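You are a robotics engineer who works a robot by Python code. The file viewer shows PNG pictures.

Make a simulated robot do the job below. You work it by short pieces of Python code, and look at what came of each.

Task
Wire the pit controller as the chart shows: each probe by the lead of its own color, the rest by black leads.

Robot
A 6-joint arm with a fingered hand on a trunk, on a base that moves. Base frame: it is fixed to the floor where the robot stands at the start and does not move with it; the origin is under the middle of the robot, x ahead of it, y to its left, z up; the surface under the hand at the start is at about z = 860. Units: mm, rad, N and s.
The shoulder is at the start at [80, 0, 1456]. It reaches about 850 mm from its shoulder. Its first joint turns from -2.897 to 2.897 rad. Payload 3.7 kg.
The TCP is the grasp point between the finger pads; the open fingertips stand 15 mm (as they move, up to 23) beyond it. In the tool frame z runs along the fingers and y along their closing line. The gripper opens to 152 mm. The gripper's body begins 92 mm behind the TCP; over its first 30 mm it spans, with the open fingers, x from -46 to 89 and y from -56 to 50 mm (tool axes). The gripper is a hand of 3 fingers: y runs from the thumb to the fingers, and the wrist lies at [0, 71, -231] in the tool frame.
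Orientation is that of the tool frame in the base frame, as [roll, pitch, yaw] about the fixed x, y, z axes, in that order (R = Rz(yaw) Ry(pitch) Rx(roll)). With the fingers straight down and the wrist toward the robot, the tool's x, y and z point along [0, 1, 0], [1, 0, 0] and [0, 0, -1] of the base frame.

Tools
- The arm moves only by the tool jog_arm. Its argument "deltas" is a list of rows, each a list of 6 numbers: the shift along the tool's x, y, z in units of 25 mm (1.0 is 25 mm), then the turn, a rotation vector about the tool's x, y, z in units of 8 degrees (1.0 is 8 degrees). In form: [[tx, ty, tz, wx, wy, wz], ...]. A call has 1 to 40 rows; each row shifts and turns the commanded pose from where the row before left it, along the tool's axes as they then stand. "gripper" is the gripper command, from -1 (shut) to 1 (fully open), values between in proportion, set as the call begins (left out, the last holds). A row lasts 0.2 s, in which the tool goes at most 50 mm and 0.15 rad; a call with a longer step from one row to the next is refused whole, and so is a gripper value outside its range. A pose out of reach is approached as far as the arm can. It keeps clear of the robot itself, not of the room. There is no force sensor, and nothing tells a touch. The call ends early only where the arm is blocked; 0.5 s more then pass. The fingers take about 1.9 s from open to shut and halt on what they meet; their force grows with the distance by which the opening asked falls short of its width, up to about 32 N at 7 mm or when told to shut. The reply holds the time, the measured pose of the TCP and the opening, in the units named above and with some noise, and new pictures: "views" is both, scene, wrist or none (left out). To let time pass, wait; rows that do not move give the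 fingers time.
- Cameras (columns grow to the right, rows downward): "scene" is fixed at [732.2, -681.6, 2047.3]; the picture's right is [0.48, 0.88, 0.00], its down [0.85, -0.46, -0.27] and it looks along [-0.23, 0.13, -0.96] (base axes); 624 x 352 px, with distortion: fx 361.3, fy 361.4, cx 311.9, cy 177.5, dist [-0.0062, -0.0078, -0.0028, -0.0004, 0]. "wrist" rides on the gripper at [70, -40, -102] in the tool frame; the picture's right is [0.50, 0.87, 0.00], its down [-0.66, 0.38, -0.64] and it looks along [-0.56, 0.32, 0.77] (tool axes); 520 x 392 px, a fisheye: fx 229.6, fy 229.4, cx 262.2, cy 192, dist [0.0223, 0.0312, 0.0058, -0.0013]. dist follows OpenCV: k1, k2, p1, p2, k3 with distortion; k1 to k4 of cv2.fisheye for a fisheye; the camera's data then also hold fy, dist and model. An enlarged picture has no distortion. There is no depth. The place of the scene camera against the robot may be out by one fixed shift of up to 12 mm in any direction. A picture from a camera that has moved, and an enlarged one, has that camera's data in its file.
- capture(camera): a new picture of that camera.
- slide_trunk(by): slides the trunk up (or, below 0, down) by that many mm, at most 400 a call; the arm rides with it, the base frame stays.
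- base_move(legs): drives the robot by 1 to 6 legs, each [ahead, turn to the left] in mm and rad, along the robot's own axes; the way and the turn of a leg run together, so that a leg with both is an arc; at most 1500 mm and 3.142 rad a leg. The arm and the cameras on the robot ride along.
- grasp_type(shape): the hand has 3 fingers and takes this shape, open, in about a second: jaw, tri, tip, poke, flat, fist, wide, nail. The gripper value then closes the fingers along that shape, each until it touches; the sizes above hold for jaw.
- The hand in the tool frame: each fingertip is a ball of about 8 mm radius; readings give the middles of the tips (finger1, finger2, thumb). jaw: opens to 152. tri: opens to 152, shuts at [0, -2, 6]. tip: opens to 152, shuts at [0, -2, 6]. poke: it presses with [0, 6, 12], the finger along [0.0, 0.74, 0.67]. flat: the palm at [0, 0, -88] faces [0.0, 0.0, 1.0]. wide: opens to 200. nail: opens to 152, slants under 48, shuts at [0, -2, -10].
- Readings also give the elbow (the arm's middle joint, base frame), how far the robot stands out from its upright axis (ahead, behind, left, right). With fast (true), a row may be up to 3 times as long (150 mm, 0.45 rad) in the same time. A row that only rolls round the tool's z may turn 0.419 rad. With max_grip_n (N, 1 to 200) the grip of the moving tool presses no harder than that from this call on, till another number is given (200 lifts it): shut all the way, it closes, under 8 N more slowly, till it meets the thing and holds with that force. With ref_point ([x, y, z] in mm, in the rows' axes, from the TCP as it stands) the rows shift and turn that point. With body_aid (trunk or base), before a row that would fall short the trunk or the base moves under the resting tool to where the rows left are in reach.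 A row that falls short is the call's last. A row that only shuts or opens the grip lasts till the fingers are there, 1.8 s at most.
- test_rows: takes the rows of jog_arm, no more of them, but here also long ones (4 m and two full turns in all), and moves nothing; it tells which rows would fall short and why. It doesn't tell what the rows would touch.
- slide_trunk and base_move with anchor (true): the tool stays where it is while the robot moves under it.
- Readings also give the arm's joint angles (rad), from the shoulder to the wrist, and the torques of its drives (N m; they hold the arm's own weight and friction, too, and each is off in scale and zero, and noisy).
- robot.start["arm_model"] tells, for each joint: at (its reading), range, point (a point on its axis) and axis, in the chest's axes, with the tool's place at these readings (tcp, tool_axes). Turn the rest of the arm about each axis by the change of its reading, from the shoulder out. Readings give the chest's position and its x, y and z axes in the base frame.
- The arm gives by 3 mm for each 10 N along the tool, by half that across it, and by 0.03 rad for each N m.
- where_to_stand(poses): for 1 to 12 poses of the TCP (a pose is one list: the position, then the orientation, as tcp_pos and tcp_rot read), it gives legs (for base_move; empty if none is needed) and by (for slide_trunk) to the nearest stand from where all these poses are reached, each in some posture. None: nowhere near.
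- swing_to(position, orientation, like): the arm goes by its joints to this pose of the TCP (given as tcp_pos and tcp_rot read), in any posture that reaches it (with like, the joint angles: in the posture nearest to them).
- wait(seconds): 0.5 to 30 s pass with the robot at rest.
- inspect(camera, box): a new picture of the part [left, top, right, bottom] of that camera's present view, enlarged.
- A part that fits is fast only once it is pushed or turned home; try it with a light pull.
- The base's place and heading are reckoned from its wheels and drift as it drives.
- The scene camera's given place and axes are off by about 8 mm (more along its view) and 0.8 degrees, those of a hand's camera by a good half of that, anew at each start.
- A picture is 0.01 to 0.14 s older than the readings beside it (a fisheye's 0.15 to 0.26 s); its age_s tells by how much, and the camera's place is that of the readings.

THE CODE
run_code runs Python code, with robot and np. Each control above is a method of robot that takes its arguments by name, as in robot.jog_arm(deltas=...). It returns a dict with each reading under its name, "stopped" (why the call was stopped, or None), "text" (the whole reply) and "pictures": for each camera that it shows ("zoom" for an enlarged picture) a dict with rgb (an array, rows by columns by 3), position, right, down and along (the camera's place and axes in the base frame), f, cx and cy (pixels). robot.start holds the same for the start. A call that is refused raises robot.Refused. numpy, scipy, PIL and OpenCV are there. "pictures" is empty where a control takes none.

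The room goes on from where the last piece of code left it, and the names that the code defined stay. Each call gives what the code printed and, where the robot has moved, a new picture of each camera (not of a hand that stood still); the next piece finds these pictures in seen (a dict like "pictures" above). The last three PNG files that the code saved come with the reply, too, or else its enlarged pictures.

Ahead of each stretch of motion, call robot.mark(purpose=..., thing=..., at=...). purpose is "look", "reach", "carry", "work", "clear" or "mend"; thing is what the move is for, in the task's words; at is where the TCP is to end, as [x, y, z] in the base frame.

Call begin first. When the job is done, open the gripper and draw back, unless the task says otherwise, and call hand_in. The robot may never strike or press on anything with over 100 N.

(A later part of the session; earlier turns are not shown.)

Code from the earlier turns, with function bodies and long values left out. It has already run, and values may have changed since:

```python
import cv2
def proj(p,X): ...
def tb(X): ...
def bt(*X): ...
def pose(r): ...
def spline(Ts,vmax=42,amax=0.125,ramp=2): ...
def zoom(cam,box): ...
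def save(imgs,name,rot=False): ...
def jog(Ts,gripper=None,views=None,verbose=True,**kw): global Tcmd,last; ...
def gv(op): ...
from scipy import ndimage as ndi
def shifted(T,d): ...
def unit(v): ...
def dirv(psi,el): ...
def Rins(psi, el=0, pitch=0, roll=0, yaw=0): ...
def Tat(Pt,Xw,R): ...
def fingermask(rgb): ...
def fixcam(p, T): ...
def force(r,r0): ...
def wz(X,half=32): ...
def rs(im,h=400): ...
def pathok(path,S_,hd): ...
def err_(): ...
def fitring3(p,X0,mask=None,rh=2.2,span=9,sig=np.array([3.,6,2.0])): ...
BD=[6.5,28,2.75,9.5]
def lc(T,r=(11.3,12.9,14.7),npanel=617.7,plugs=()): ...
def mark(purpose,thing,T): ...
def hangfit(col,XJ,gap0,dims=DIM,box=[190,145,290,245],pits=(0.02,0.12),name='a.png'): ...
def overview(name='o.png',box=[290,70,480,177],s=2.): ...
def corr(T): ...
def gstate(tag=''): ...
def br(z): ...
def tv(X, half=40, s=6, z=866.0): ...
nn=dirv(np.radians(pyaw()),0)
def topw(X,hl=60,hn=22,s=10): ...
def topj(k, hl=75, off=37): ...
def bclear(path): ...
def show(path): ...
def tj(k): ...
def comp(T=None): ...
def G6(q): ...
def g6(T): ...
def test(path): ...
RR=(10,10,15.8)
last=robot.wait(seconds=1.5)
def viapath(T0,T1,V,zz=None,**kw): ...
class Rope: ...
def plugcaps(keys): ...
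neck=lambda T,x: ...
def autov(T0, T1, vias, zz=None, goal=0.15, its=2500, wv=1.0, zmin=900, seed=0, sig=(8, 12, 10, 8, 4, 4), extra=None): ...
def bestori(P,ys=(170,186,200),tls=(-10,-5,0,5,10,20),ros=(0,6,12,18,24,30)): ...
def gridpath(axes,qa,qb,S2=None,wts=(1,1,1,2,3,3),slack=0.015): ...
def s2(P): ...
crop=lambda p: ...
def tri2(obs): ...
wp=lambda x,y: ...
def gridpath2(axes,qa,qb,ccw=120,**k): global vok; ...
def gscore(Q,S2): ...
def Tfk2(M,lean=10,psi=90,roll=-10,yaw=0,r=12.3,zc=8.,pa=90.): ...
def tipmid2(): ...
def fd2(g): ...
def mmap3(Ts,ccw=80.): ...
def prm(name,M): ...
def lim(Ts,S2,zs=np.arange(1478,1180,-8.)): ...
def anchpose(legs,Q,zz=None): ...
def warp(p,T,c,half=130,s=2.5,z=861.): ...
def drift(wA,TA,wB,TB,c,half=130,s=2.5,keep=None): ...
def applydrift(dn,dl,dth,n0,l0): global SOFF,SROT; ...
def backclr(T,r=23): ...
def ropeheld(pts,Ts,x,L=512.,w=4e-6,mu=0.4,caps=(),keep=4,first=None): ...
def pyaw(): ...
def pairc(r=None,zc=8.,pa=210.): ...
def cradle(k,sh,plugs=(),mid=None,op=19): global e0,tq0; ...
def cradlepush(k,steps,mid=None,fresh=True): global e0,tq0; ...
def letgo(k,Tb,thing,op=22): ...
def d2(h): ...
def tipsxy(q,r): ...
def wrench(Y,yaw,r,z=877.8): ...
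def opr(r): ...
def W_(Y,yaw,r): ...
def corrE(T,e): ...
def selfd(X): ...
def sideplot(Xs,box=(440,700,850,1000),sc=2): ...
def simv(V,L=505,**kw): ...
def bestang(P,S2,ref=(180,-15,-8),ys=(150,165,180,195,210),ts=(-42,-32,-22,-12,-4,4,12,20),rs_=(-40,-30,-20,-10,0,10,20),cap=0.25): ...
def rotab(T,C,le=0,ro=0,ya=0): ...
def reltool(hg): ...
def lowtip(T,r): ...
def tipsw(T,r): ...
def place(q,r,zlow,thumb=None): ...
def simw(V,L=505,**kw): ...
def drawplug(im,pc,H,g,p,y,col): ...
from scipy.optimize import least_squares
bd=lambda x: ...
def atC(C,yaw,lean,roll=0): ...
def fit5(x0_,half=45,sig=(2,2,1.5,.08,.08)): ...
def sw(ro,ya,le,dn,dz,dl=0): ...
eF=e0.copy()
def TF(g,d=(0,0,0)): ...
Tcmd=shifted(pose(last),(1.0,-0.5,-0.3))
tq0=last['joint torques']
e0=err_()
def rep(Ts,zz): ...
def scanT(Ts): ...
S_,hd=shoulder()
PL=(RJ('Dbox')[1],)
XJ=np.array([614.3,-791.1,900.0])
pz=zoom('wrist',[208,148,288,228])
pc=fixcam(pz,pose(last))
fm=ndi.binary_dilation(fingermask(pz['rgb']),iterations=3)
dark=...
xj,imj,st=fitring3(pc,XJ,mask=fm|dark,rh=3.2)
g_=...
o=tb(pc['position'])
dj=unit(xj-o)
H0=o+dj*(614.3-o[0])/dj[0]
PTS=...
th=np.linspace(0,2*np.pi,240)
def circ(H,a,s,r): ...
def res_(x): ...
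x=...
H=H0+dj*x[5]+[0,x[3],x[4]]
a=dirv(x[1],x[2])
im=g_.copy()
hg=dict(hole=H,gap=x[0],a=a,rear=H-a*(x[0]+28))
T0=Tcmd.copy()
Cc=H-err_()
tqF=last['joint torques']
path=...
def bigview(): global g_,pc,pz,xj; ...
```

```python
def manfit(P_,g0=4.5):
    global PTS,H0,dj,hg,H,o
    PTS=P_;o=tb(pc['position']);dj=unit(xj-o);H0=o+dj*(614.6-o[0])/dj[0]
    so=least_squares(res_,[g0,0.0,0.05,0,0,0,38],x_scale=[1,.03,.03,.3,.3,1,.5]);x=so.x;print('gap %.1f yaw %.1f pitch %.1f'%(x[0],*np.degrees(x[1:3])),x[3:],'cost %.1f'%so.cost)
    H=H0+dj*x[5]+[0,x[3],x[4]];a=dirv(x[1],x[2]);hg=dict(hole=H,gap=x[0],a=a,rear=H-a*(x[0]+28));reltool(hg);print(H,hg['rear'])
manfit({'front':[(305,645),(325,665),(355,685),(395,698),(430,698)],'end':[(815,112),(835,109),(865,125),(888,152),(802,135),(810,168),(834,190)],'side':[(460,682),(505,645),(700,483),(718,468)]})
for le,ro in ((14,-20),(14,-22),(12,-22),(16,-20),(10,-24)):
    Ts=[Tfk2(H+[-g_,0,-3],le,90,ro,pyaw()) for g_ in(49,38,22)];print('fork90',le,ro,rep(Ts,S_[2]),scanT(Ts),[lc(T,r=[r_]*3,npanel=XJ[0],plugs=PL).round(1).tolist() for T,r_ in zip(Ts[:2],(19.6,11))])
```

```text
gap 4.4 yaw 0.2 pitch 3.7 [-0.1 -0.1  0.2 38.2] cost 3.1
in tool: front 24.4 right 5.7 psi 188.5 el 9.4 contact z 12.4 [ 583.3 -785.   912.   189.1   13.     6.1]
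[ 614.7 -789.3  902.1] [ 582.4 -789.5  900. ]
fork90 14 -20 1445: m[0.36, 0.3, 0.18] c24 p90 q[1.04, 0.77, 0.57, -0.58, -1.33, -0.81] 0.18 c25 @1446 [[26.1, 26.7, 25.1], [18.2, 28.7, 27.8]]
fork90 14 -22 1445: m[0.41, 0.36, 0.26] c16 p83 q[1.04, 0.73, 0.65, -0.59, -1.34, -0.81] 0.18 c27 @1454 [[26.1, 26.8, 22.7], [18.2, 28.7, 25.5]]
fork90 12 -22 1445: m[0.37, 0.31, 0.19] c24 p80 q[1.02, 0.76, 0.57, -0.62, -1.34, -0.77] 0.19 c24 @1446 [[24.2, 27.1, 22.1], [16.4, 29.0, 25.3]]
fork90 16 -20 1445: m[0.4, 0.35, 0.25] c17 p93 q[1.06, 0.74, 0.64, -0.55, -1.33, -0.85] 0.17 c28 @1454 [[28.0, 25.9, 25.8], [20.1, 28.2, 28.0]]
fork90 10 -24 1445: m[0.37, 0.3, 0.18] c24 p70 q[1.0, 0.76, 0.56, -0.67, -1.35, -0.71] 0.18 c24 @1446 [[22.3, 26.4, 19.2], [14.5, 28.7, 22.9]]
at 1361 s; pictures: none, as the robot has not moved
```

```python
tqF=last['joint torques'];T0=Tcmd.copy()
jog([shifted(T0,d_) for d_ in((0.2,0,0.5),(0.6,0,1.0),(1.1,0,1.3),(1.1,0,1.3))],gripper=gv(7.5),max_grip_n=8,verbose=False)
print('F',force(last,tq0),'dF',force(last,tqF),'err',err_()-e0,lc(pose(last),r=RR,npanel=XJ[0]),g6(pose(last)));gstate()
bigview()
XJ=np.array([614.6,-790.3,901.0]);rear=XJ+[-32.2,0,-1.3]
def TF(g,d=(0,0,0)): return shifted(Tfk2(rear-nn*(7+g)+[0,0,0.3],14,90,-20,pyaw()),np.array(d)-eF)
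eF=np.array([-1.5,0,0.5]);Te=shifted(Tcmd,(-5,1.3,-0.6));Tu=shifted(Te,(-12,0,16));Th=TF(9,(0,3,17));print(g6(Te),g6(Tu),g6(Th),g6(TF(9)))
V=autov(Tu,Th,[[563,-785,935,160,14,-3],[561,-785,934,122,14,-13]],wv=1.0,goal=0.2,its=1200)
pathB=viapath(Tu,Th,V,vmax=20,amax=0.14,ramp=2);m_,cc,cp,cw,q,j=pathok(pathB,S_,hd)
print(m_.round(2).tolist(),cc.round(0).tolist(),j,[lc(T,r=(20,20,20),npanel=XJ[0])[0] for T in pathB]);print([round(float(lowtip(T,20)),0) for T in pathB])
```

```text
F [ 6.6 -0.4 -0.2] dF [-3.5  0.2 -3.1] err [-3.7 -0.7  1.7] [-0.3 38.8] [ 586.2 -787.8  914.6  189.2   13.3    5.8]
 open 10.6 tips [[8.6, 4.0, 5.4], [-4.9, 3.0, 3.8], [0.0, -10.2, 4.2]] d23 14.1 z 914.6 err 2.1
[ 616.1 -791.4  900. ] (16, 0, 0.19)
[ 587.7 -785.9  911.9  189.1   13.2    5.7] [ 575.7 -785.9  927.9  189.1   13.2    5.7] [ 560.  -784.8  922.4   89.    14.   -20.2] [ 560.  -787.8  905.4   89.    14.   -20.2]
[[563.0, -790.0, 947.0, 155.0, 14.0, 1.0], [561.0, -785.0, 932.0, 101.0, 14.0, -13.0]]
.......00011111111222222222222222222222222333333332222222221 min -0.11
box [-13, -9, -4, 0, 3, 6, 9, 11, 11, 12, 14, 16, 18, 19, 18] margin 0.17 chart 20 probes 112 wall 279
[0.17, 0.29, 0.46, 0.54, 0.55, 0.54, 0.52, 0.5, 0.48, 0.47, 0.45, 0.44, 0.45, 0.47, 0.48] [23.0, 22.0, 21.0, 21.0, 21.0, 22.0, 24.0, 26.0, 28.0, 30.0, 31.0, 31.0, 27.0, 21.0, 18.0] 0.17168466727495568 [np.float64(10.2), np.float64(12.5), np.float64(16.2), np.float64(19.3), np.float64(21.3), np.float64(21.8), np.float64(22.2), np.float64(22.6), np.float64(23.3), np.float64(24.2), np.float64(25.5), np.float64(27.400000000000002), np.float64(29.599999999999998), np.float64(28.400000000000002), np.float64(26.5)]
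[913.0, 917.0, 923.0, 927.0, 930.0, 930.0, 929.0, 927.0, 925.0, 923.0, 920.0, 916.0, 911.0, 907.0, 904.0]
at 1363 s; pictures: scene, wrist, a.png
```

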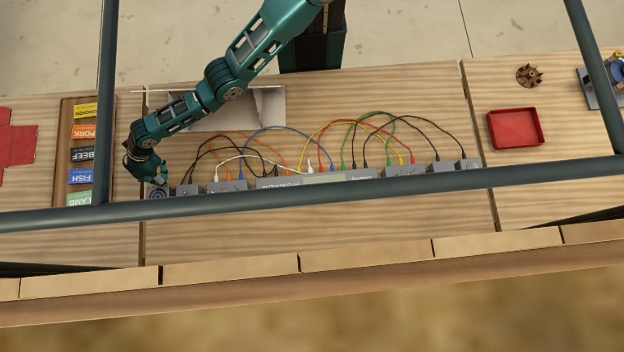

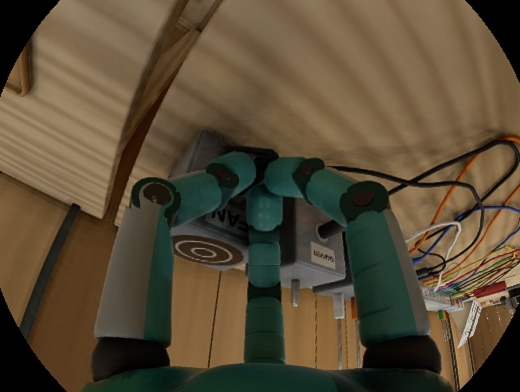

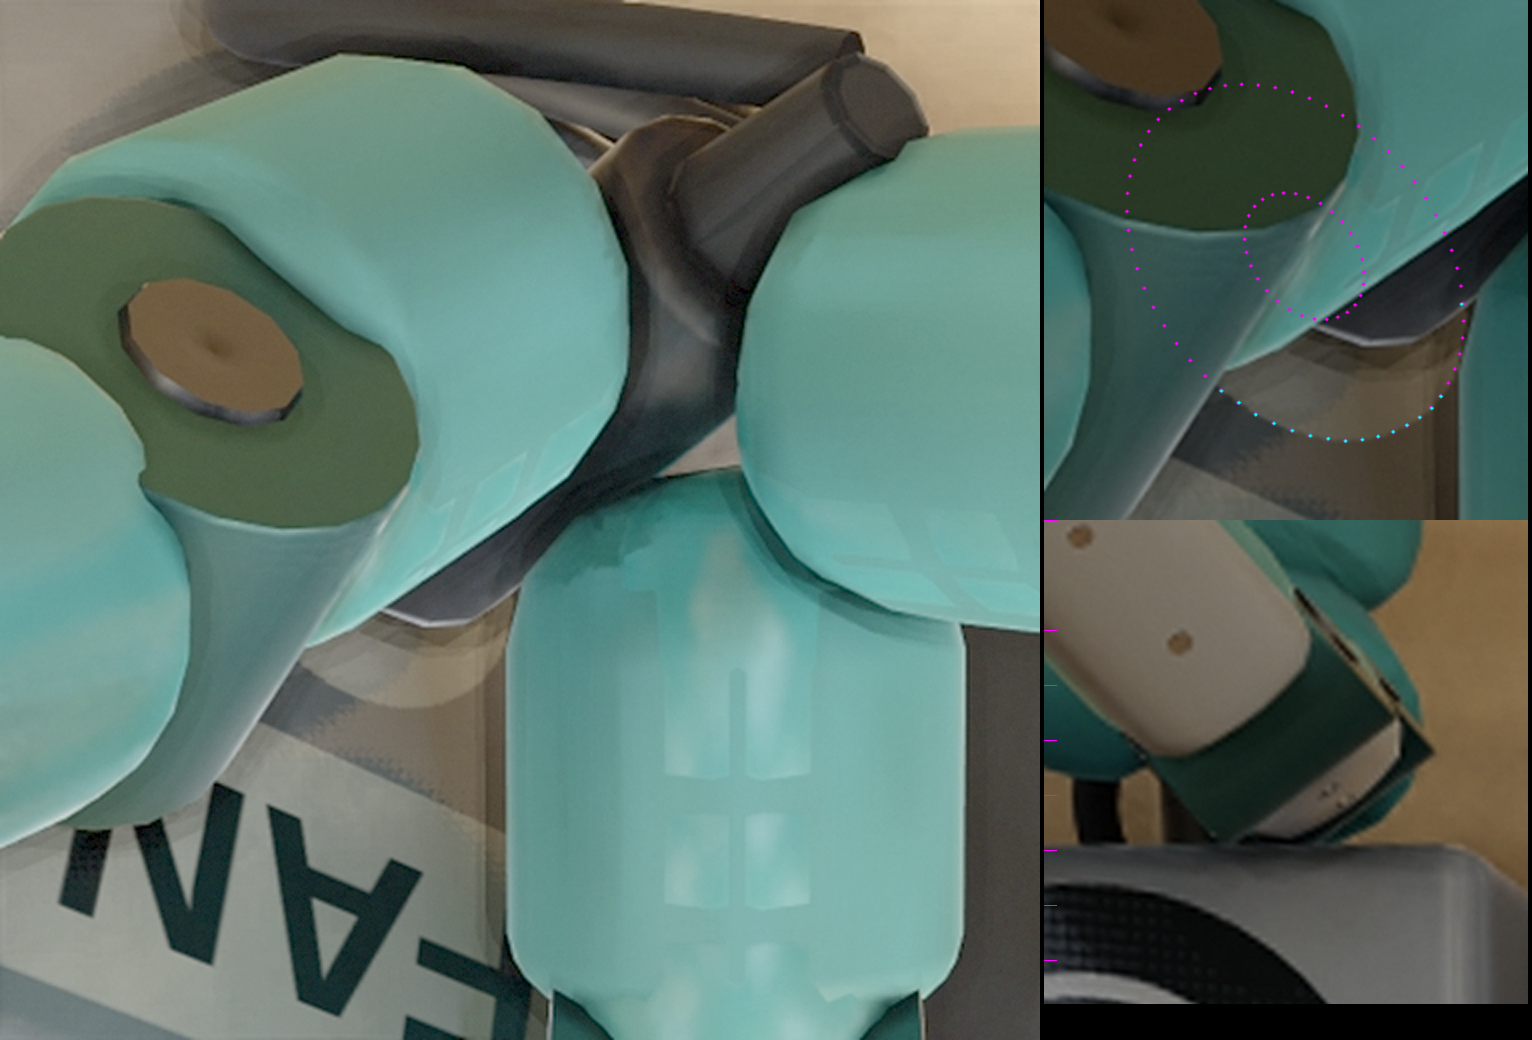

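```python
T0=Tcmd.copy();T1=shifted(T0,(-7,0.3,9))
Tu=shifted(T0,(-15,0.5,17));Th=TF(9,(0,4,20))
Vv=[[564,-788,940,157,14,0],[561,-785,934,112,14,-13]]
pathB=[shifted(T0,(-1.5,0,2.2)),shifted(T0,(-3.8,0.2,5)),T1]
rest=viapath(T1,Th,[g6(Tu)+[0,0,0,-3,0,0]]+Vv,vmax=14,amax=0.14,ramp=1);m_,cc,cp,cw,q,j=pathok(rest,S_,hd)
print(m_.round(2).tolist(),cc.round(0).tolist(),j,[float(lc(shifted(T,e0),r=(19,19,19),npanel=XJ[0])[0].round(0)) for T in rest]);print([round(float(lowtip(T,19)),0) for T in rest]);assert show(pathB+rest);test(pathB+rest)
jog(pathB,verbose=False);print(force(last,tq0));gstate()
save([br(zoom('wrist',[195,110,315,230])),tj('Fb')],'a.png')
```

```text
...........0000000111111111111111111111111111111111111111111 min -0.21
box [-17, -10, -7, -5, -1, 3, 7, 10, 11, 13, 15, 17, 20, 18] margin 0.15 chart 15 probes 113 wall 280
[0.15, 0.31, 0.48, 0.55, 0.57, 0.57, 0.57, 0.56, 0.56, 0.55, 0.54, 0.52, 0.51, 0.5] [29.0, 24.0, 20.0, 17.0, 15.0, 14.0, 13.0, 13.0, 14.0, 15.0, 16.0, 17.0, 17.0, 16.0] 0.1772031620194574 [6.0, 15.0, 19.0, 21.0, 22.0, 23.0, 24.0, 24.0, 26.0, 27.0, 29.0, 32.0, 33.0, 30.0]
[909.0, 916.0, 920.0, 922.0, 923.0, 923.0, 922.0, 921.0, 919.0, 917.0, 916.0, 913.0, 909.0, 907.0]
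rows 17 margin 0.12 at 2 chart 15 probes 113 wall 280 jump 0.18 q end [1.08, 0.66, 0.0, 0.87, -0.56, -1.47, -0.95]
every row is in reach | fingertips at the last pose, as now bent (base frame): [[211.0, -936.0, 920.0], [203.0, -947.0, 926.0], [193.0, -938.0, 921.0]]
[-1.   0.3  2.3]
 open 7.5 tips [[9.6, 5.5, 6.0], [-9.8, 5.9, 6.1], [0.0, -11.4, 5.9]] d23 19.9 z 922.7 err 1.2
at 1364 s; pictures: scene, wrist, a.png
```

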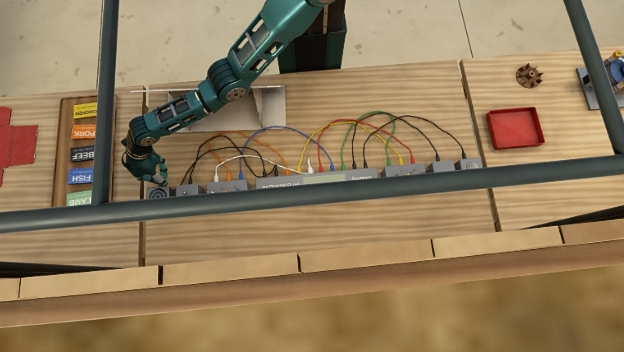

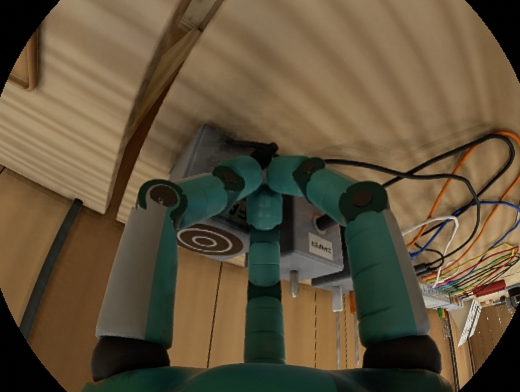

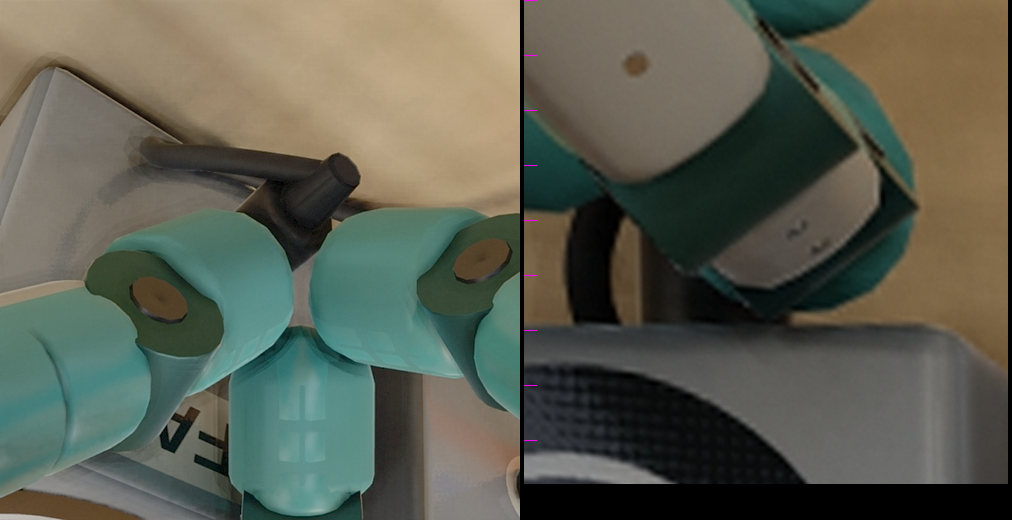

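```python
LE,RF=12,-19
def TF(g,d=(0,0,0)): return shifted(Tfk2(rear-nn*(7+g)+[0,0,0.3],LE,90,RF,pyaw()),np.array(d)-eF)
Th=TF(9,(0,5,15))
rest=viapath(Tcmd,Th,[[574,-788,934,178,12,6],[565,-789,942,150,12,1],[562,-786,933,106,12,-12]],vmax=14,amax=0.14,ramp=1);m_,cc,cp,cw,q,j=pathok(rest,S_,hd)
print(m_.round(2).tolist(),cc.round(0).tolist(),j,[float(lc(shifted(T,e0),r=(19,19,19),npanel=XJ[0])[0].round(0)) for T in rest]);print([round(float(lowtip(T,19)),0) for T in rest]);assert show(rest) and cc.min()>=18;test(rest)
print(rep([TF(9),TF(-2),TF(-18)],S_[2]))
jog(rest,gripper=gv(23));gstate()
hg=hangfit('black',XJ,4.5,BD,pits=(0.02,0.1),box=[215,130,335,250]);print(tipmid2(),tipmid2()-hg['rear'])
save([tj('Fb'),rs(tv((580,-795),30,8,z=900),484)],'b.png')
```

```text
..............0000001111112222222222333333333333333333333222 min -0.21
box [-17, -11, -8, -6, -2, 3, 7, 9, 10, 12, 14, 16, 18, 16] margin 0.21 chart 30 probes 109 wall 271
[0.21, 0.38, 0.42, 0.45, 0.46, 0.46, 0.44, 0.43, 0.42, 0.41, 0.4, 0.4, 0.41, 0.42] [32.0, 32.0, 33.0, 31.0, 30.0, 32.0, 34.0, 35.0, 37.0, 38.0, 38.0, 36.0, 31.0, 28.0] 0.17295026136197045 [6.0, 13.0, 16.0, 19.0, 21.0, 22.0, 22.0, 23.0, 24.0, 26.0, 28.0, 30.0, 31.0, 28.0]
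[909.0, 918.0, 921.0, 924.0, 925.0, 926.0, 925.0, 924.0, 922.0, 920.0, 917.0, 913.0, 907.0, 903.0]
rows 14 margin 0.21 at 0 chart 30 probes 109 wall 271 jump 0.17 q end [1.07, 0.69, 0.0, 0.79, -0.58, -1.47, -0.92]
every row is in reach | fingertips at the last pose, as now bent (base frame): [[213.0, -935.0, 914.0], [205.0, -952.0, 921.0], [192.0, -937.0, 914.0]]
1445: m[0.25, 0.17, -0.07] c41 p91 q[1.03, 0.89, 0.32, -0.61, -1.27, -0.73]
stopped None | tcp(t) [ 557.3 -781.8  920.9] err(t) [-2.9  1.   0.3] roterr deg [ 0.1 -0.1 -0.2] open 23.4 t 1367.4
 open 23.4 tips [[16.9, 10.4, 5.9], [-17.5, 10.6, 6.6], [0.6, -20.4, 5.6]] d23 35.9 z 920.9 err 0.3
hole [ 614.4 -790.4  900.7] gap 5.8 yaw 0.8 pitch 2.5 rear [ 580.7 -790.8  899.2] (20, 0.35)
[ 568.9 -783.5  917.4] [-11.9   7.3  18.1]
at 1367 s; pictures: scene, wrist, a.png, b.png
```

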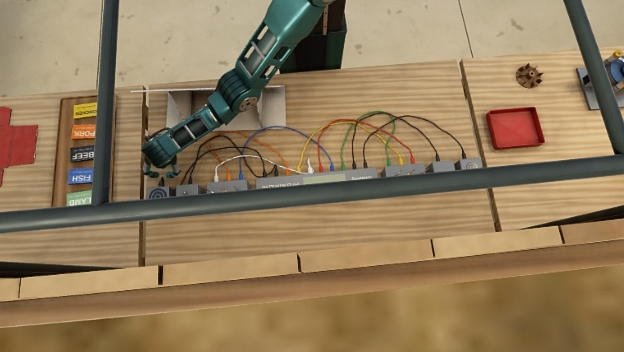

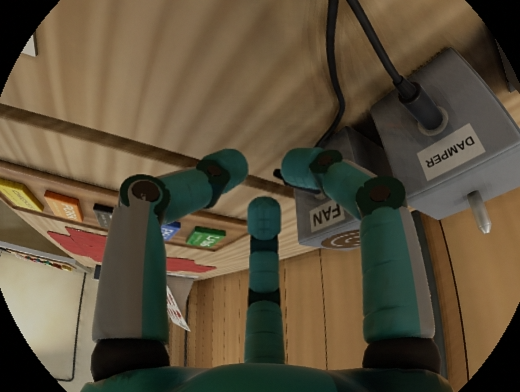

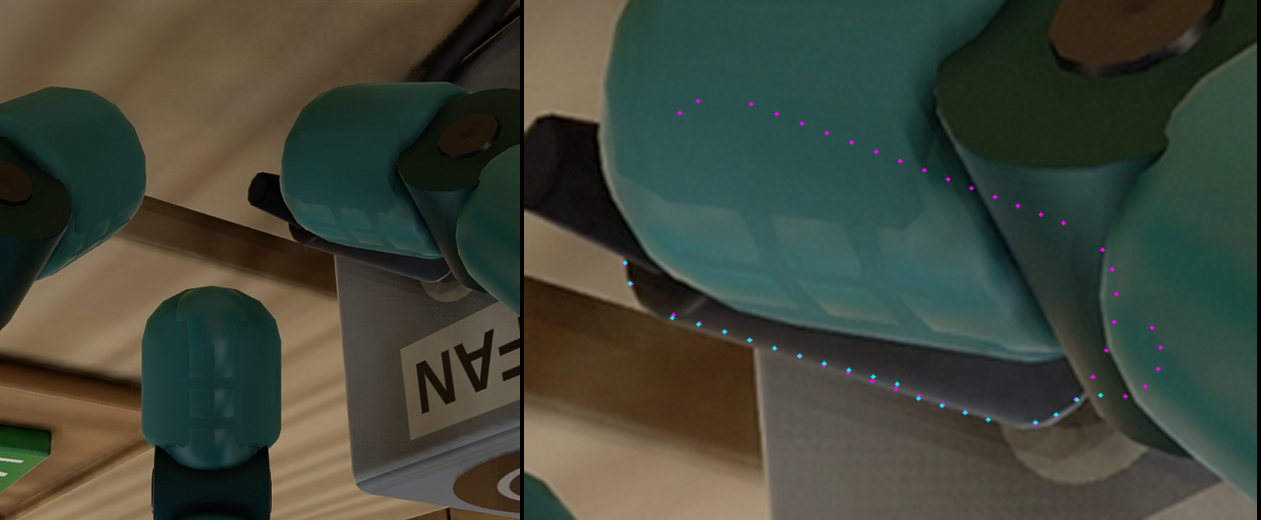

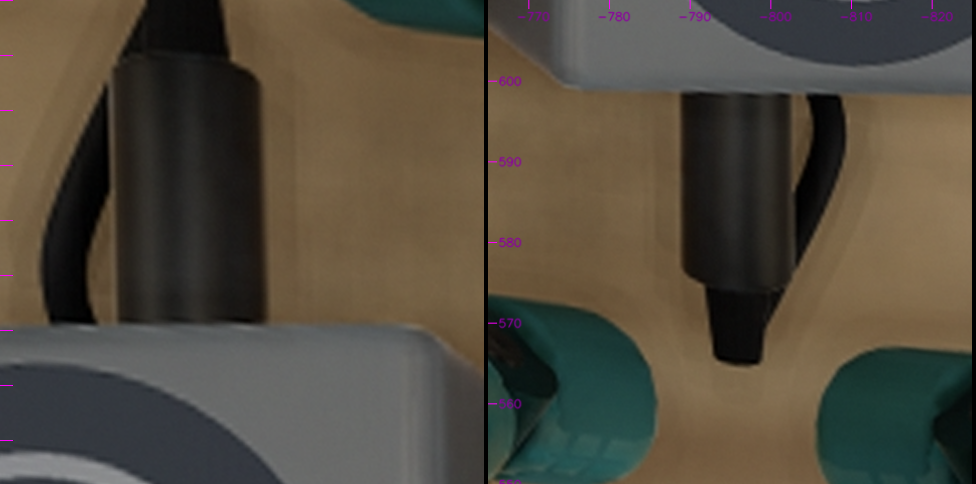

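```python
rear=tipmid2()-[-11.7,7.0,18.0];print(rear)
LE,RF=14,-21
def TO(d): return Tat([0,9.0,6.2],rear+d,Rins(90,0,LE,RF,pyaw()))
print(rep([TO([-6,0,0]),TO([4,0,1]),TO([16,-3,4])],S_[2]))
path=spline([Tcmd,corr(TO([-8.5,2.2,6.5])),corr(TO([-6.5,-0.3,-0.4]))],vmax=6,amax=0.05,ramp=1);assert show(path)
jog(path,gripper=gv(20));gstate();print(tipmid2()-rear)
hg=hangfit('black',XJ,4.3,BD,pits=(0.02,0.1),box=[235,150,345,260]);print(tipmid2()-hg['rear'])
save([tj('Fb'),rs(tv((580,-795),30,8,z=900),484)],'b.png');print((comp()*100).round(0))
```

```text
[ 580.6 -790.5  899.4]
1445: m[0.32, 0.27, 0.16] c29 p90 q[1.04, 0.78, 0.55, -0.59, -1.31, -0.8]
rows 5 margin 0.27 at 4 chart 27 probes 94 wall 272 jump 0.06 q end [1.07, 0.72, 0.0, 0.66, -0.59, -1.33, -0.85]
stopped None | tcp(t) [ 564.2 -789.7  902.6] err(t) [-2.6  0.6  0.4] roterr deg [0.1 0.1 0. ] open 20.1 t 1368.7
 open 20.1 tips [[14.7, 9.1, 6.1], [-15.3, 8.5, 5.1], [0.0, -18.3, 5.3]] d23 30.9 z 902.6 err 0.4
[-6.5 -0.7  0.3]
hole [ 614.5 -790.5  898.8] gap 5.9 yaw 1.0 pitch 1.4 rear [ 580.5 -791.1  897.9] (22, 0.22)
[-6.5 -0.2  1.7]
[[ 47. -19.   5.]
 [-19.  46. -17.]
 [  5. -17.   6.]]
at 1369 s; pictures: scene, wrist, a.png, b.png
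```

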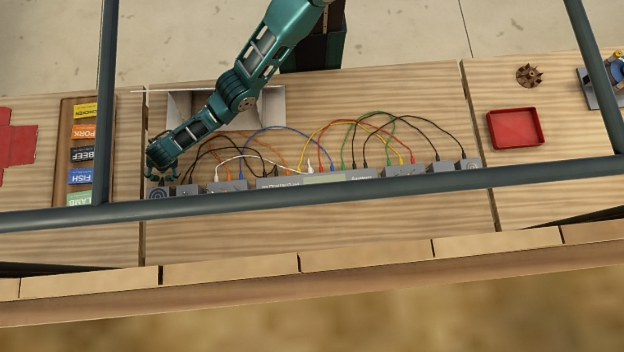

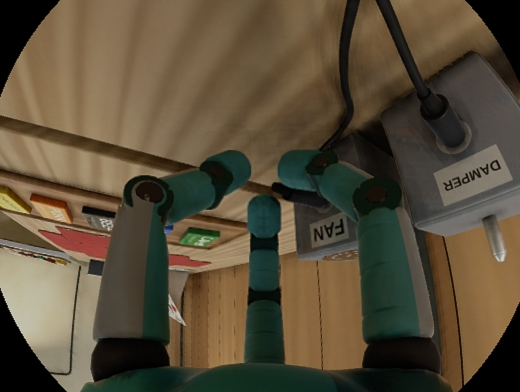

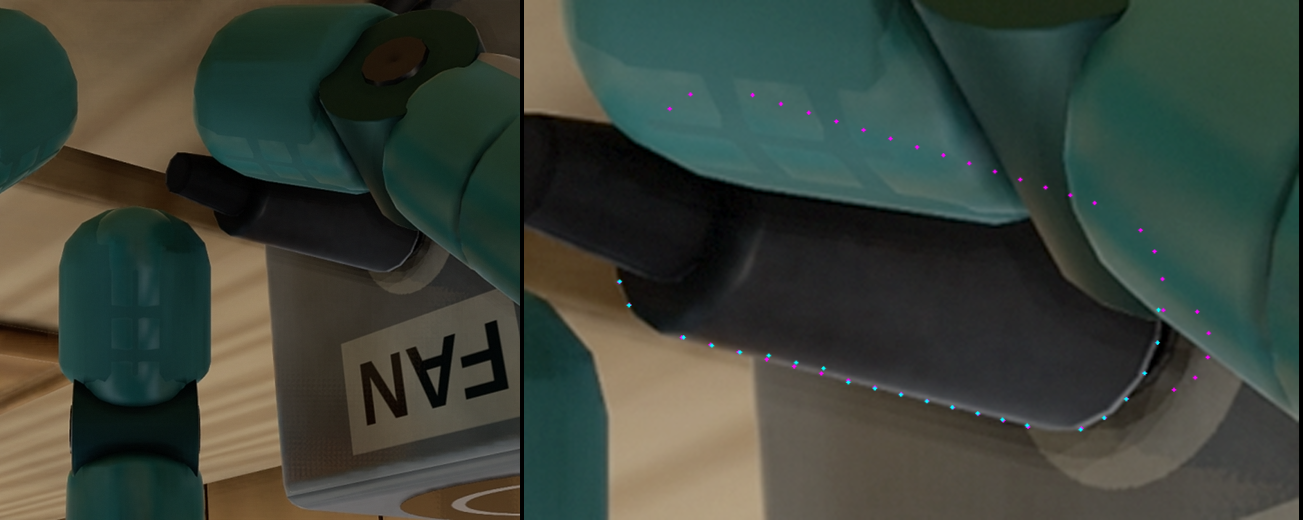

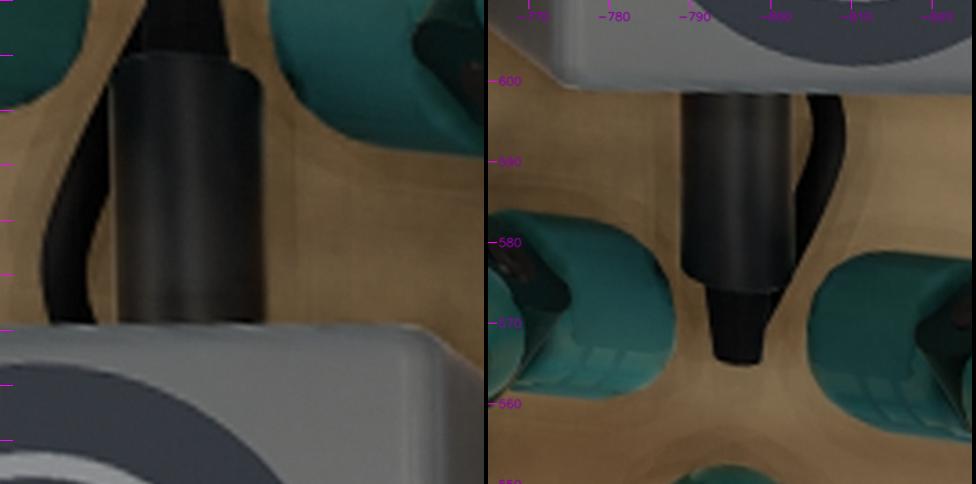

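```python
T0=Tcmd.copy();tq0=last['joint torques'];e0=err_()
jog([shifted(T0,(0.2,-0.1,-0.9)),shifted(T0,(0.7,-0.2,-1.4)),shifted(T0,(1.2,-0.2,-1.5)),shifted(T0,(1.2,-0.2,-1.5))],gripper=gv(5),max_grip_n=14,verbose=False);gstate();print(tipmid2()-rear,force(last,tq0),err_()-e0)
save([br(zoom('wrist',[225,140,345,260]))[:484],tj('Fb'),rs(tv((580,-795),30,8,z=900),484)],'a.png')
```

```text
open 8.0 tips [[8.4, 4.2, 4.1], [-8.6, 4.9, 5.2], [0.0, -4.6, 2.4]] d23 13.1 z 902.1 err 1.4
[-9.7 -1.6 -0.4] [-0.4 -1.  -0.9] [-0.1 -0.8  1. ]
at 1371 s; pictures: scene, wrist, a.png
```

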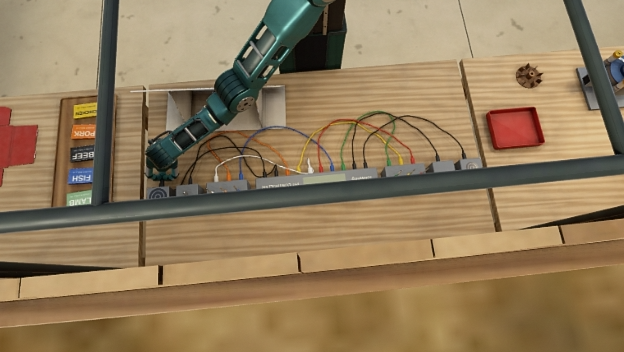

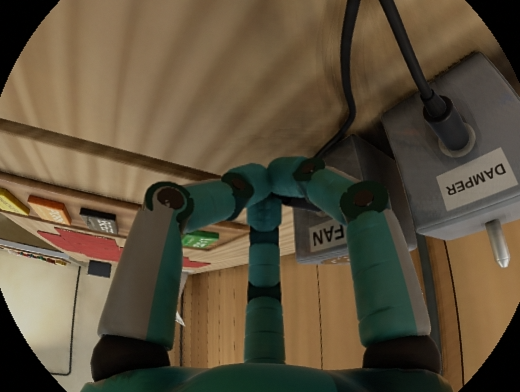

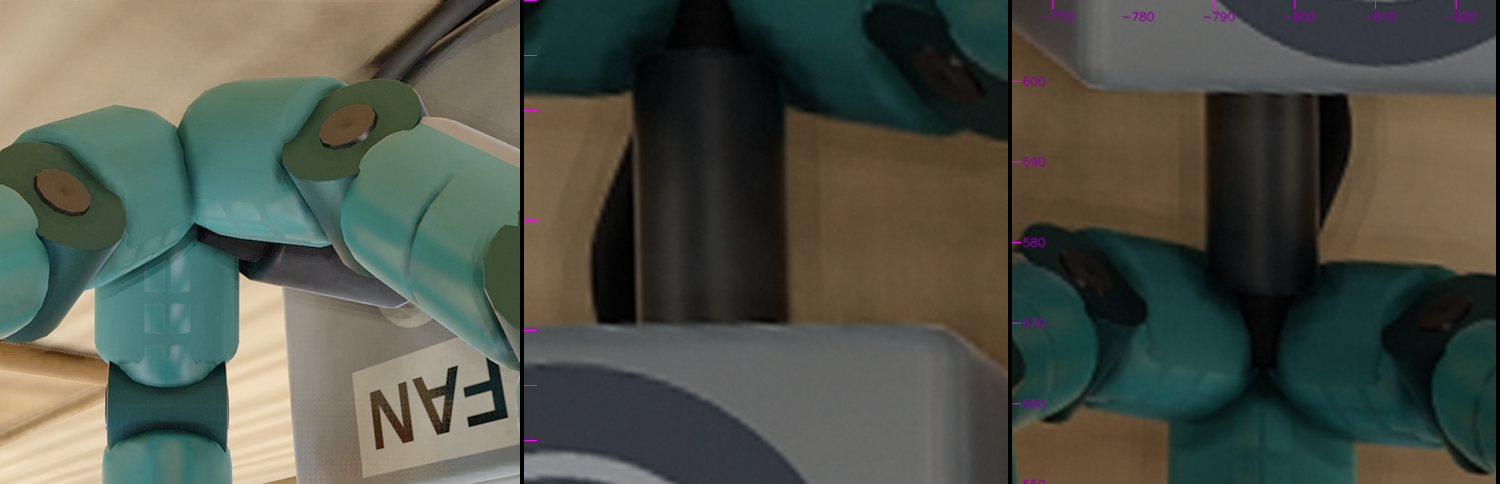

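```python
cradlepush('Fb',((1,0,0.1),(3,-0.1,0.2),(6,-0.7,0.4),(9.5,-1.5,0.7),(13,-2.3,1.0),(15.5,-2.9,1.2),(15.5,-2.9,1.2)),mid=tipmid2)
save([br(zoom('wrist',[235,150,345,260]))[:484],topj('Fb',hl=70,off=45)],'b.png')
```

```text
rows 7 margin 0.08 at 5 chart 40 probes 89 wall 257 jump 0.04 q end [1.05, 0.81, 0.0, 0.47, -0.6, -1.27, -0.77]
F [15.3  0.8  2.6] err [-8.9  2.2 -2.2] tips [ 570.8 -792.1  899. ] [ 577.3 -792.7  898.9] [[8.3, 4.1, 3.5], [-8.8, 5.2, 3.7], [-0.5, -3.2, 2.2]]
at 1373 s; pictures: scene, wrist, a.png, b.png
```

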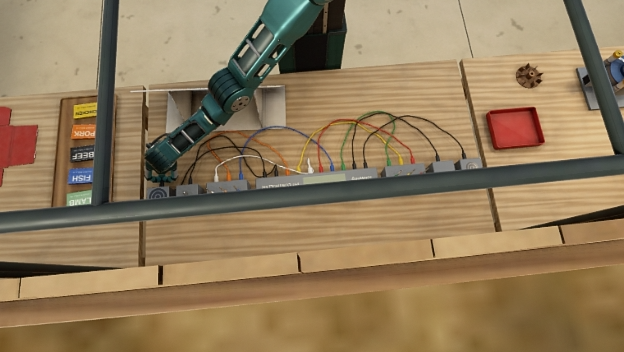

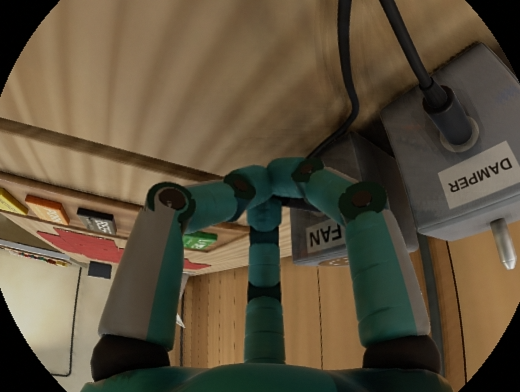

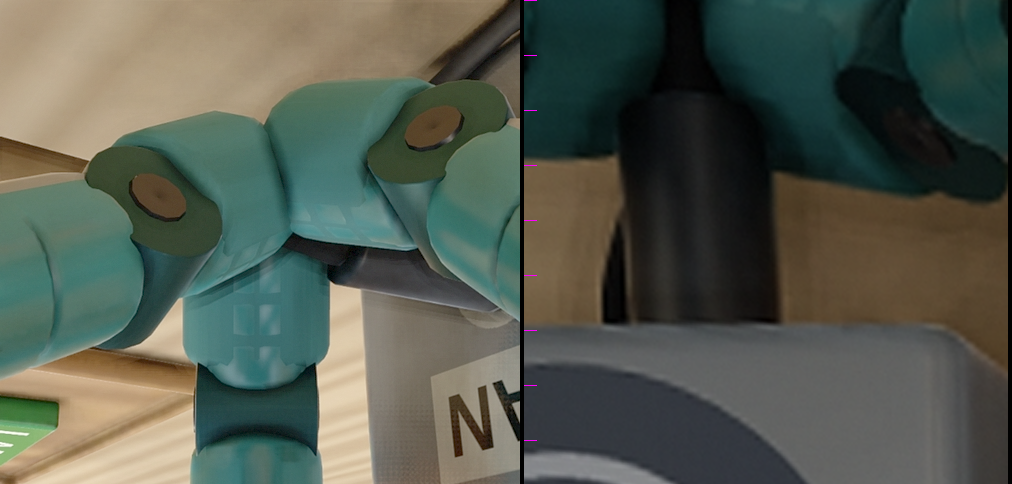

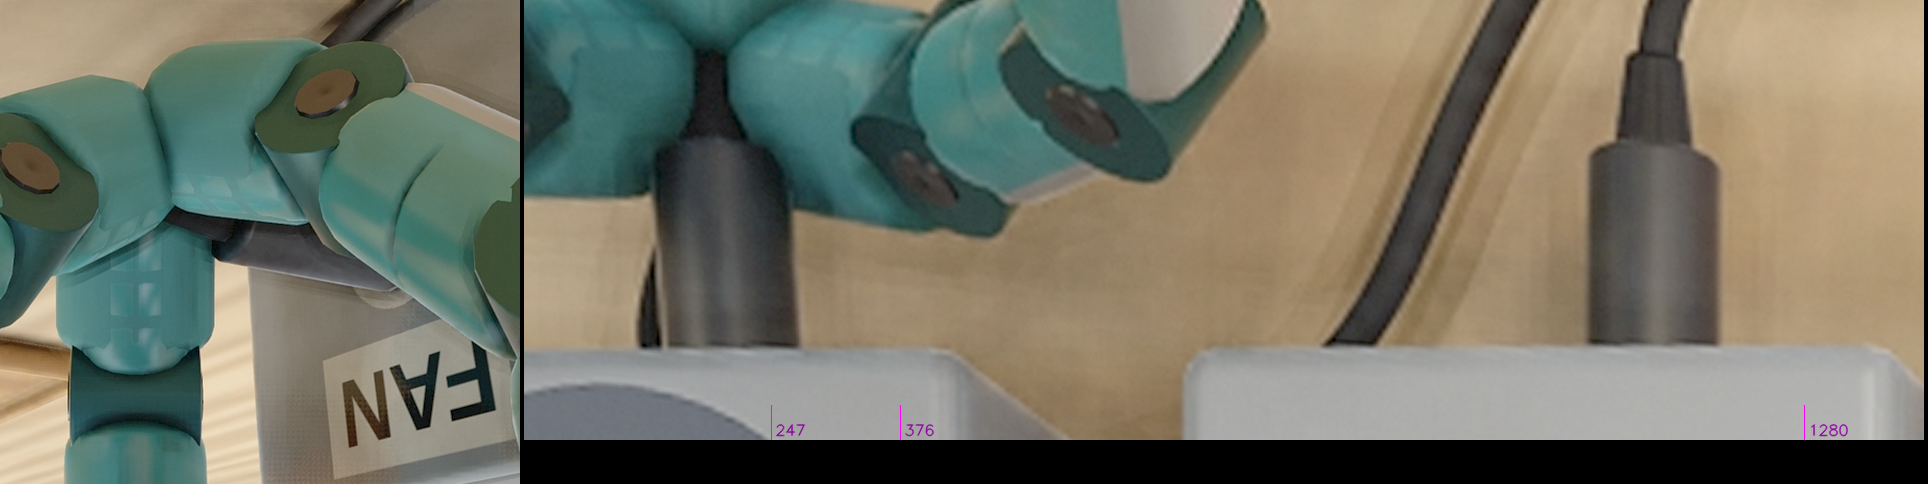

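```python
cradlepush('Fb',((0.7,0.7,-0.2),(1.8,1.2,-0.4),(3.0,1.3,-0.5),(4.2,1.2,-0.5),(4.2,1.2,-0.5)),mid=tipmid2,fresh=False)
save([topj('Fb',hl=70,off=45)],'b.png')
```

```text
rows 5 margin 0.08 at 3 chart 60 probes 86 wall 253 jump 0.02 q end [1.03, 0.81, 0.0, 0.47, -0.6, -1.27, -0.76]
F [17.8 -0.3  2.1] err [-12.2   1.   -2.1] tips [ 577.3 -792.7  898.9] [ 578.6 -792.1  897.4] [[9.1, 5.7, 4.6], [-7.8, 4.2, 4.5], [0.2, -6.6, 3.9]]
at 1374 s; pictures: scene, wrist, a.png, b.png
```

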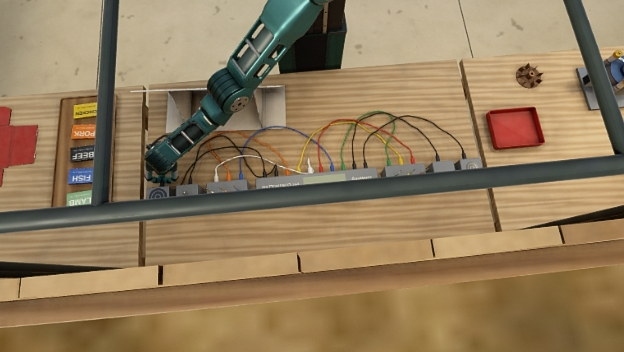

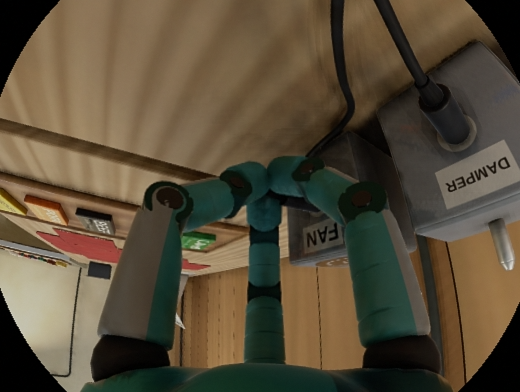

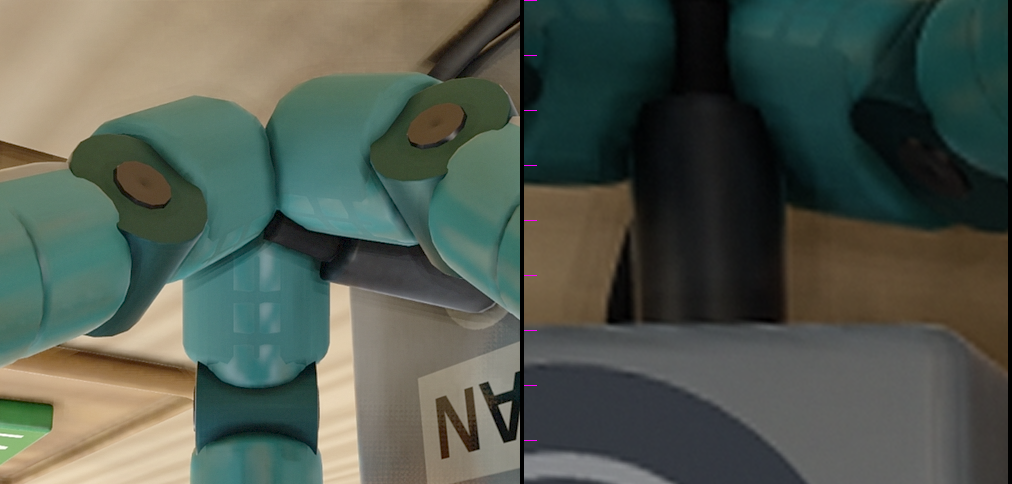

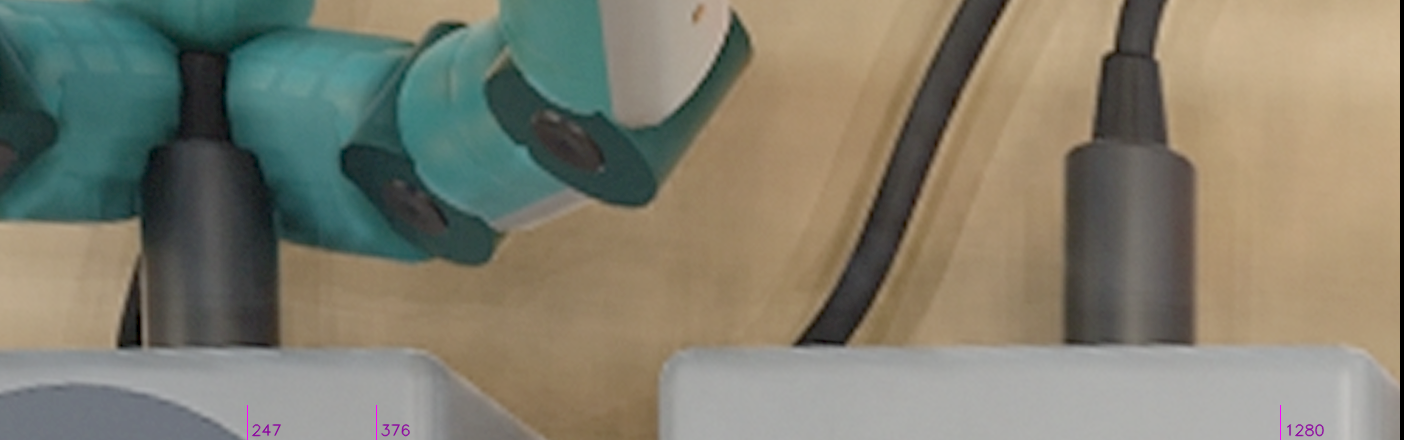

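```python
Te=shifted(pose(last),-e0);Te[:3,:3]=Tcmd[:3,:3];dd=tb(Tcmd[:3,3]-Te[:3,3]);print(dd)
Tb=G6([556,-790,1000,92,6,-14]);Ta=shifted(Te,(-3.5,0,0.3))
pathA=spline([Ta,shifted(Te,(-9,3,10)),G6([558,-783,945,90,11,-18]),Tb],vmax=22,ramp=2);assert show(pathA);m_,cc,cp,cw,q,j=pathok(pathA,S_,hd);print(m_.round(2),cc.round(0),bclear(pathA).round(0),lc(Tb,r=[84]*3,npanel=XJ[0]))
mark('clear','black FAN lead plug in the FAN box',Tb)
jog([shifted(Te,dd*f) for f in(0.6,0.25,0.02)],gripper=gv(5),verbose=False)
jog([shifted(Te,(-0.7,0,0)),shifted(Te,(-2,0,0)),Ta],gripper=gv(23),verbose=False);gstate()
iA=br(zoom('wrist',[250,150,350,250]))
jog(pathA,gripper=gv(40))
save([iA,br(wz(XJ+[-8,0,0],26)),br(wz(XJ+[-8+3,90,0],26))],'a.png');save([topj('Fb',hl=70,off=45)],'b.png')
```

```text
[12.2 -1.   2.1]
rows 7 margin 0.27 at 6 chart 24 probes 95 wall 251 jump 0.11 q end [1.05, 0.81, 0.0, 0.88, -0.65, -1.74, -1.11]
[0.3 0.4 0.5 0.4 0.3 0.3 0.3] [32. 25. 26. 34. 46. 56. 62.] [ 7. 14. 21. 26. 39. 50. 56.] [ 37.1 112.1]
 open 23.7 tips [[18.7, 10.0, 6.8], [-17.0, 10.4, 6.2], [0.3, -20.1, 6.4]] d23 35.1 z 900.9 err 1.3
stopped None | tcp(t) [ 553. -789. 1002.] err(t) [-3.  1.  2.] roterr deg [ 0.1 -0.  -0.2] open 39.7 t 1378.6
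at 1379 s; pictures: scene, wrist, a.png, b.png
```

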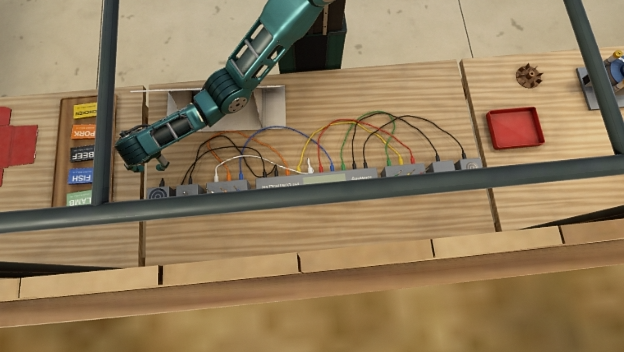

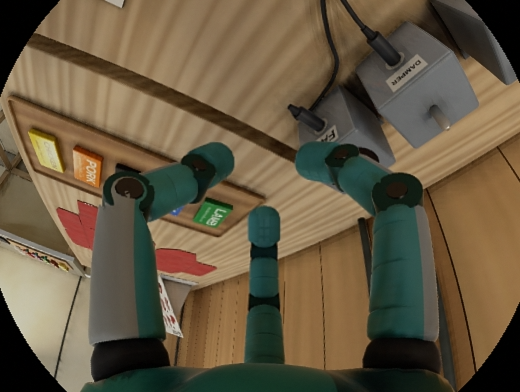

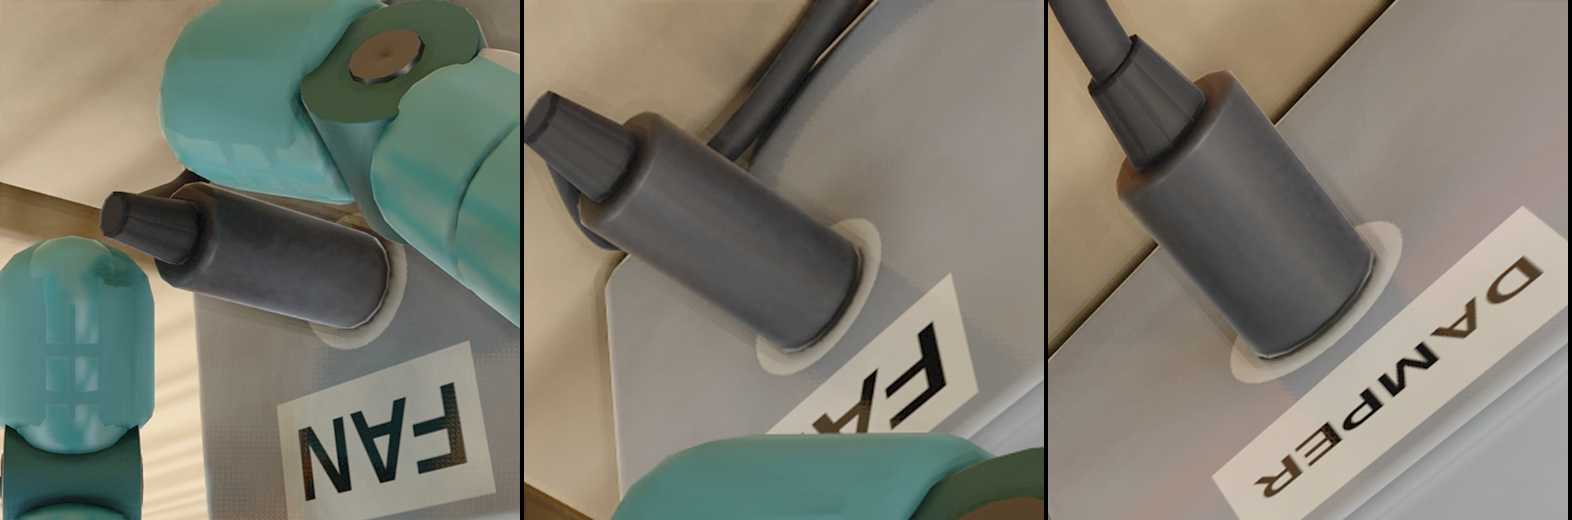

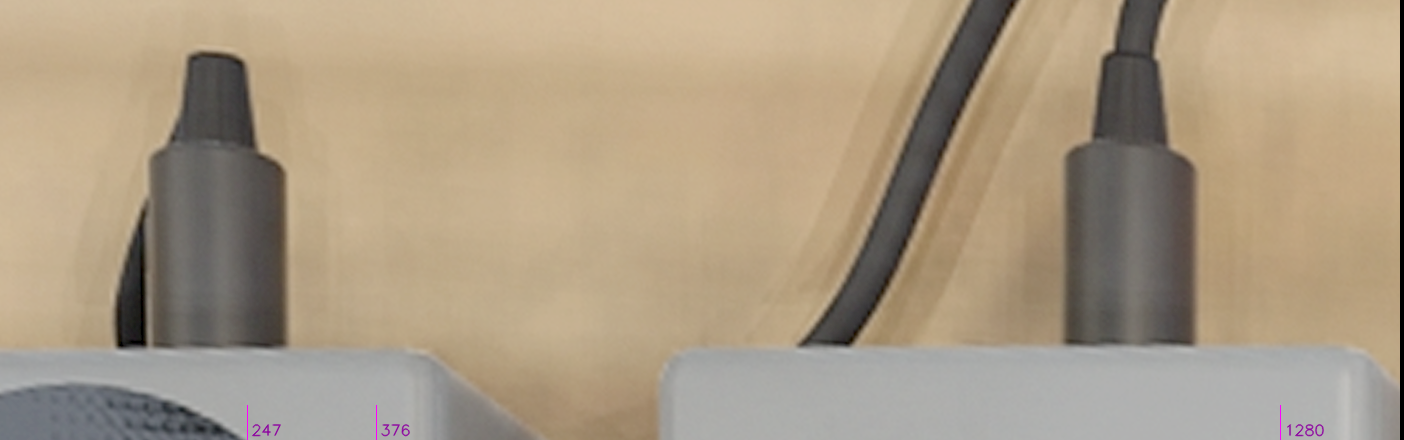

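```python
def strip(l0,l1,s=6.5):
    ims=[]
    for lc_ in np.arange(l0+50,l1,100):
        n_=614.5+0.0175*(lc_+790)-27;ims.append(br(topw([n_,lc_,901.8],hl=50,hn=24,s=s)))
    return np.concatenate(ims,1)
rows_=[strip(-830,-530),strip(-500,-200),strip(-260,40),strip(-10,290)]
save([np.concatenate([np.r_[r_,np.zeros((6,r_.shape[1],3),np.uint8)] for r_ in rows_],0)],'a.png')
z=zoom('scene',[130,85,500,215]);print(z['rgb'].shape)
overview('o.png',box=[120,90,490,290],s=2.6)
```

```text
(350, 624, 3)
at 1379 s; pictures: a.png, o.png
```

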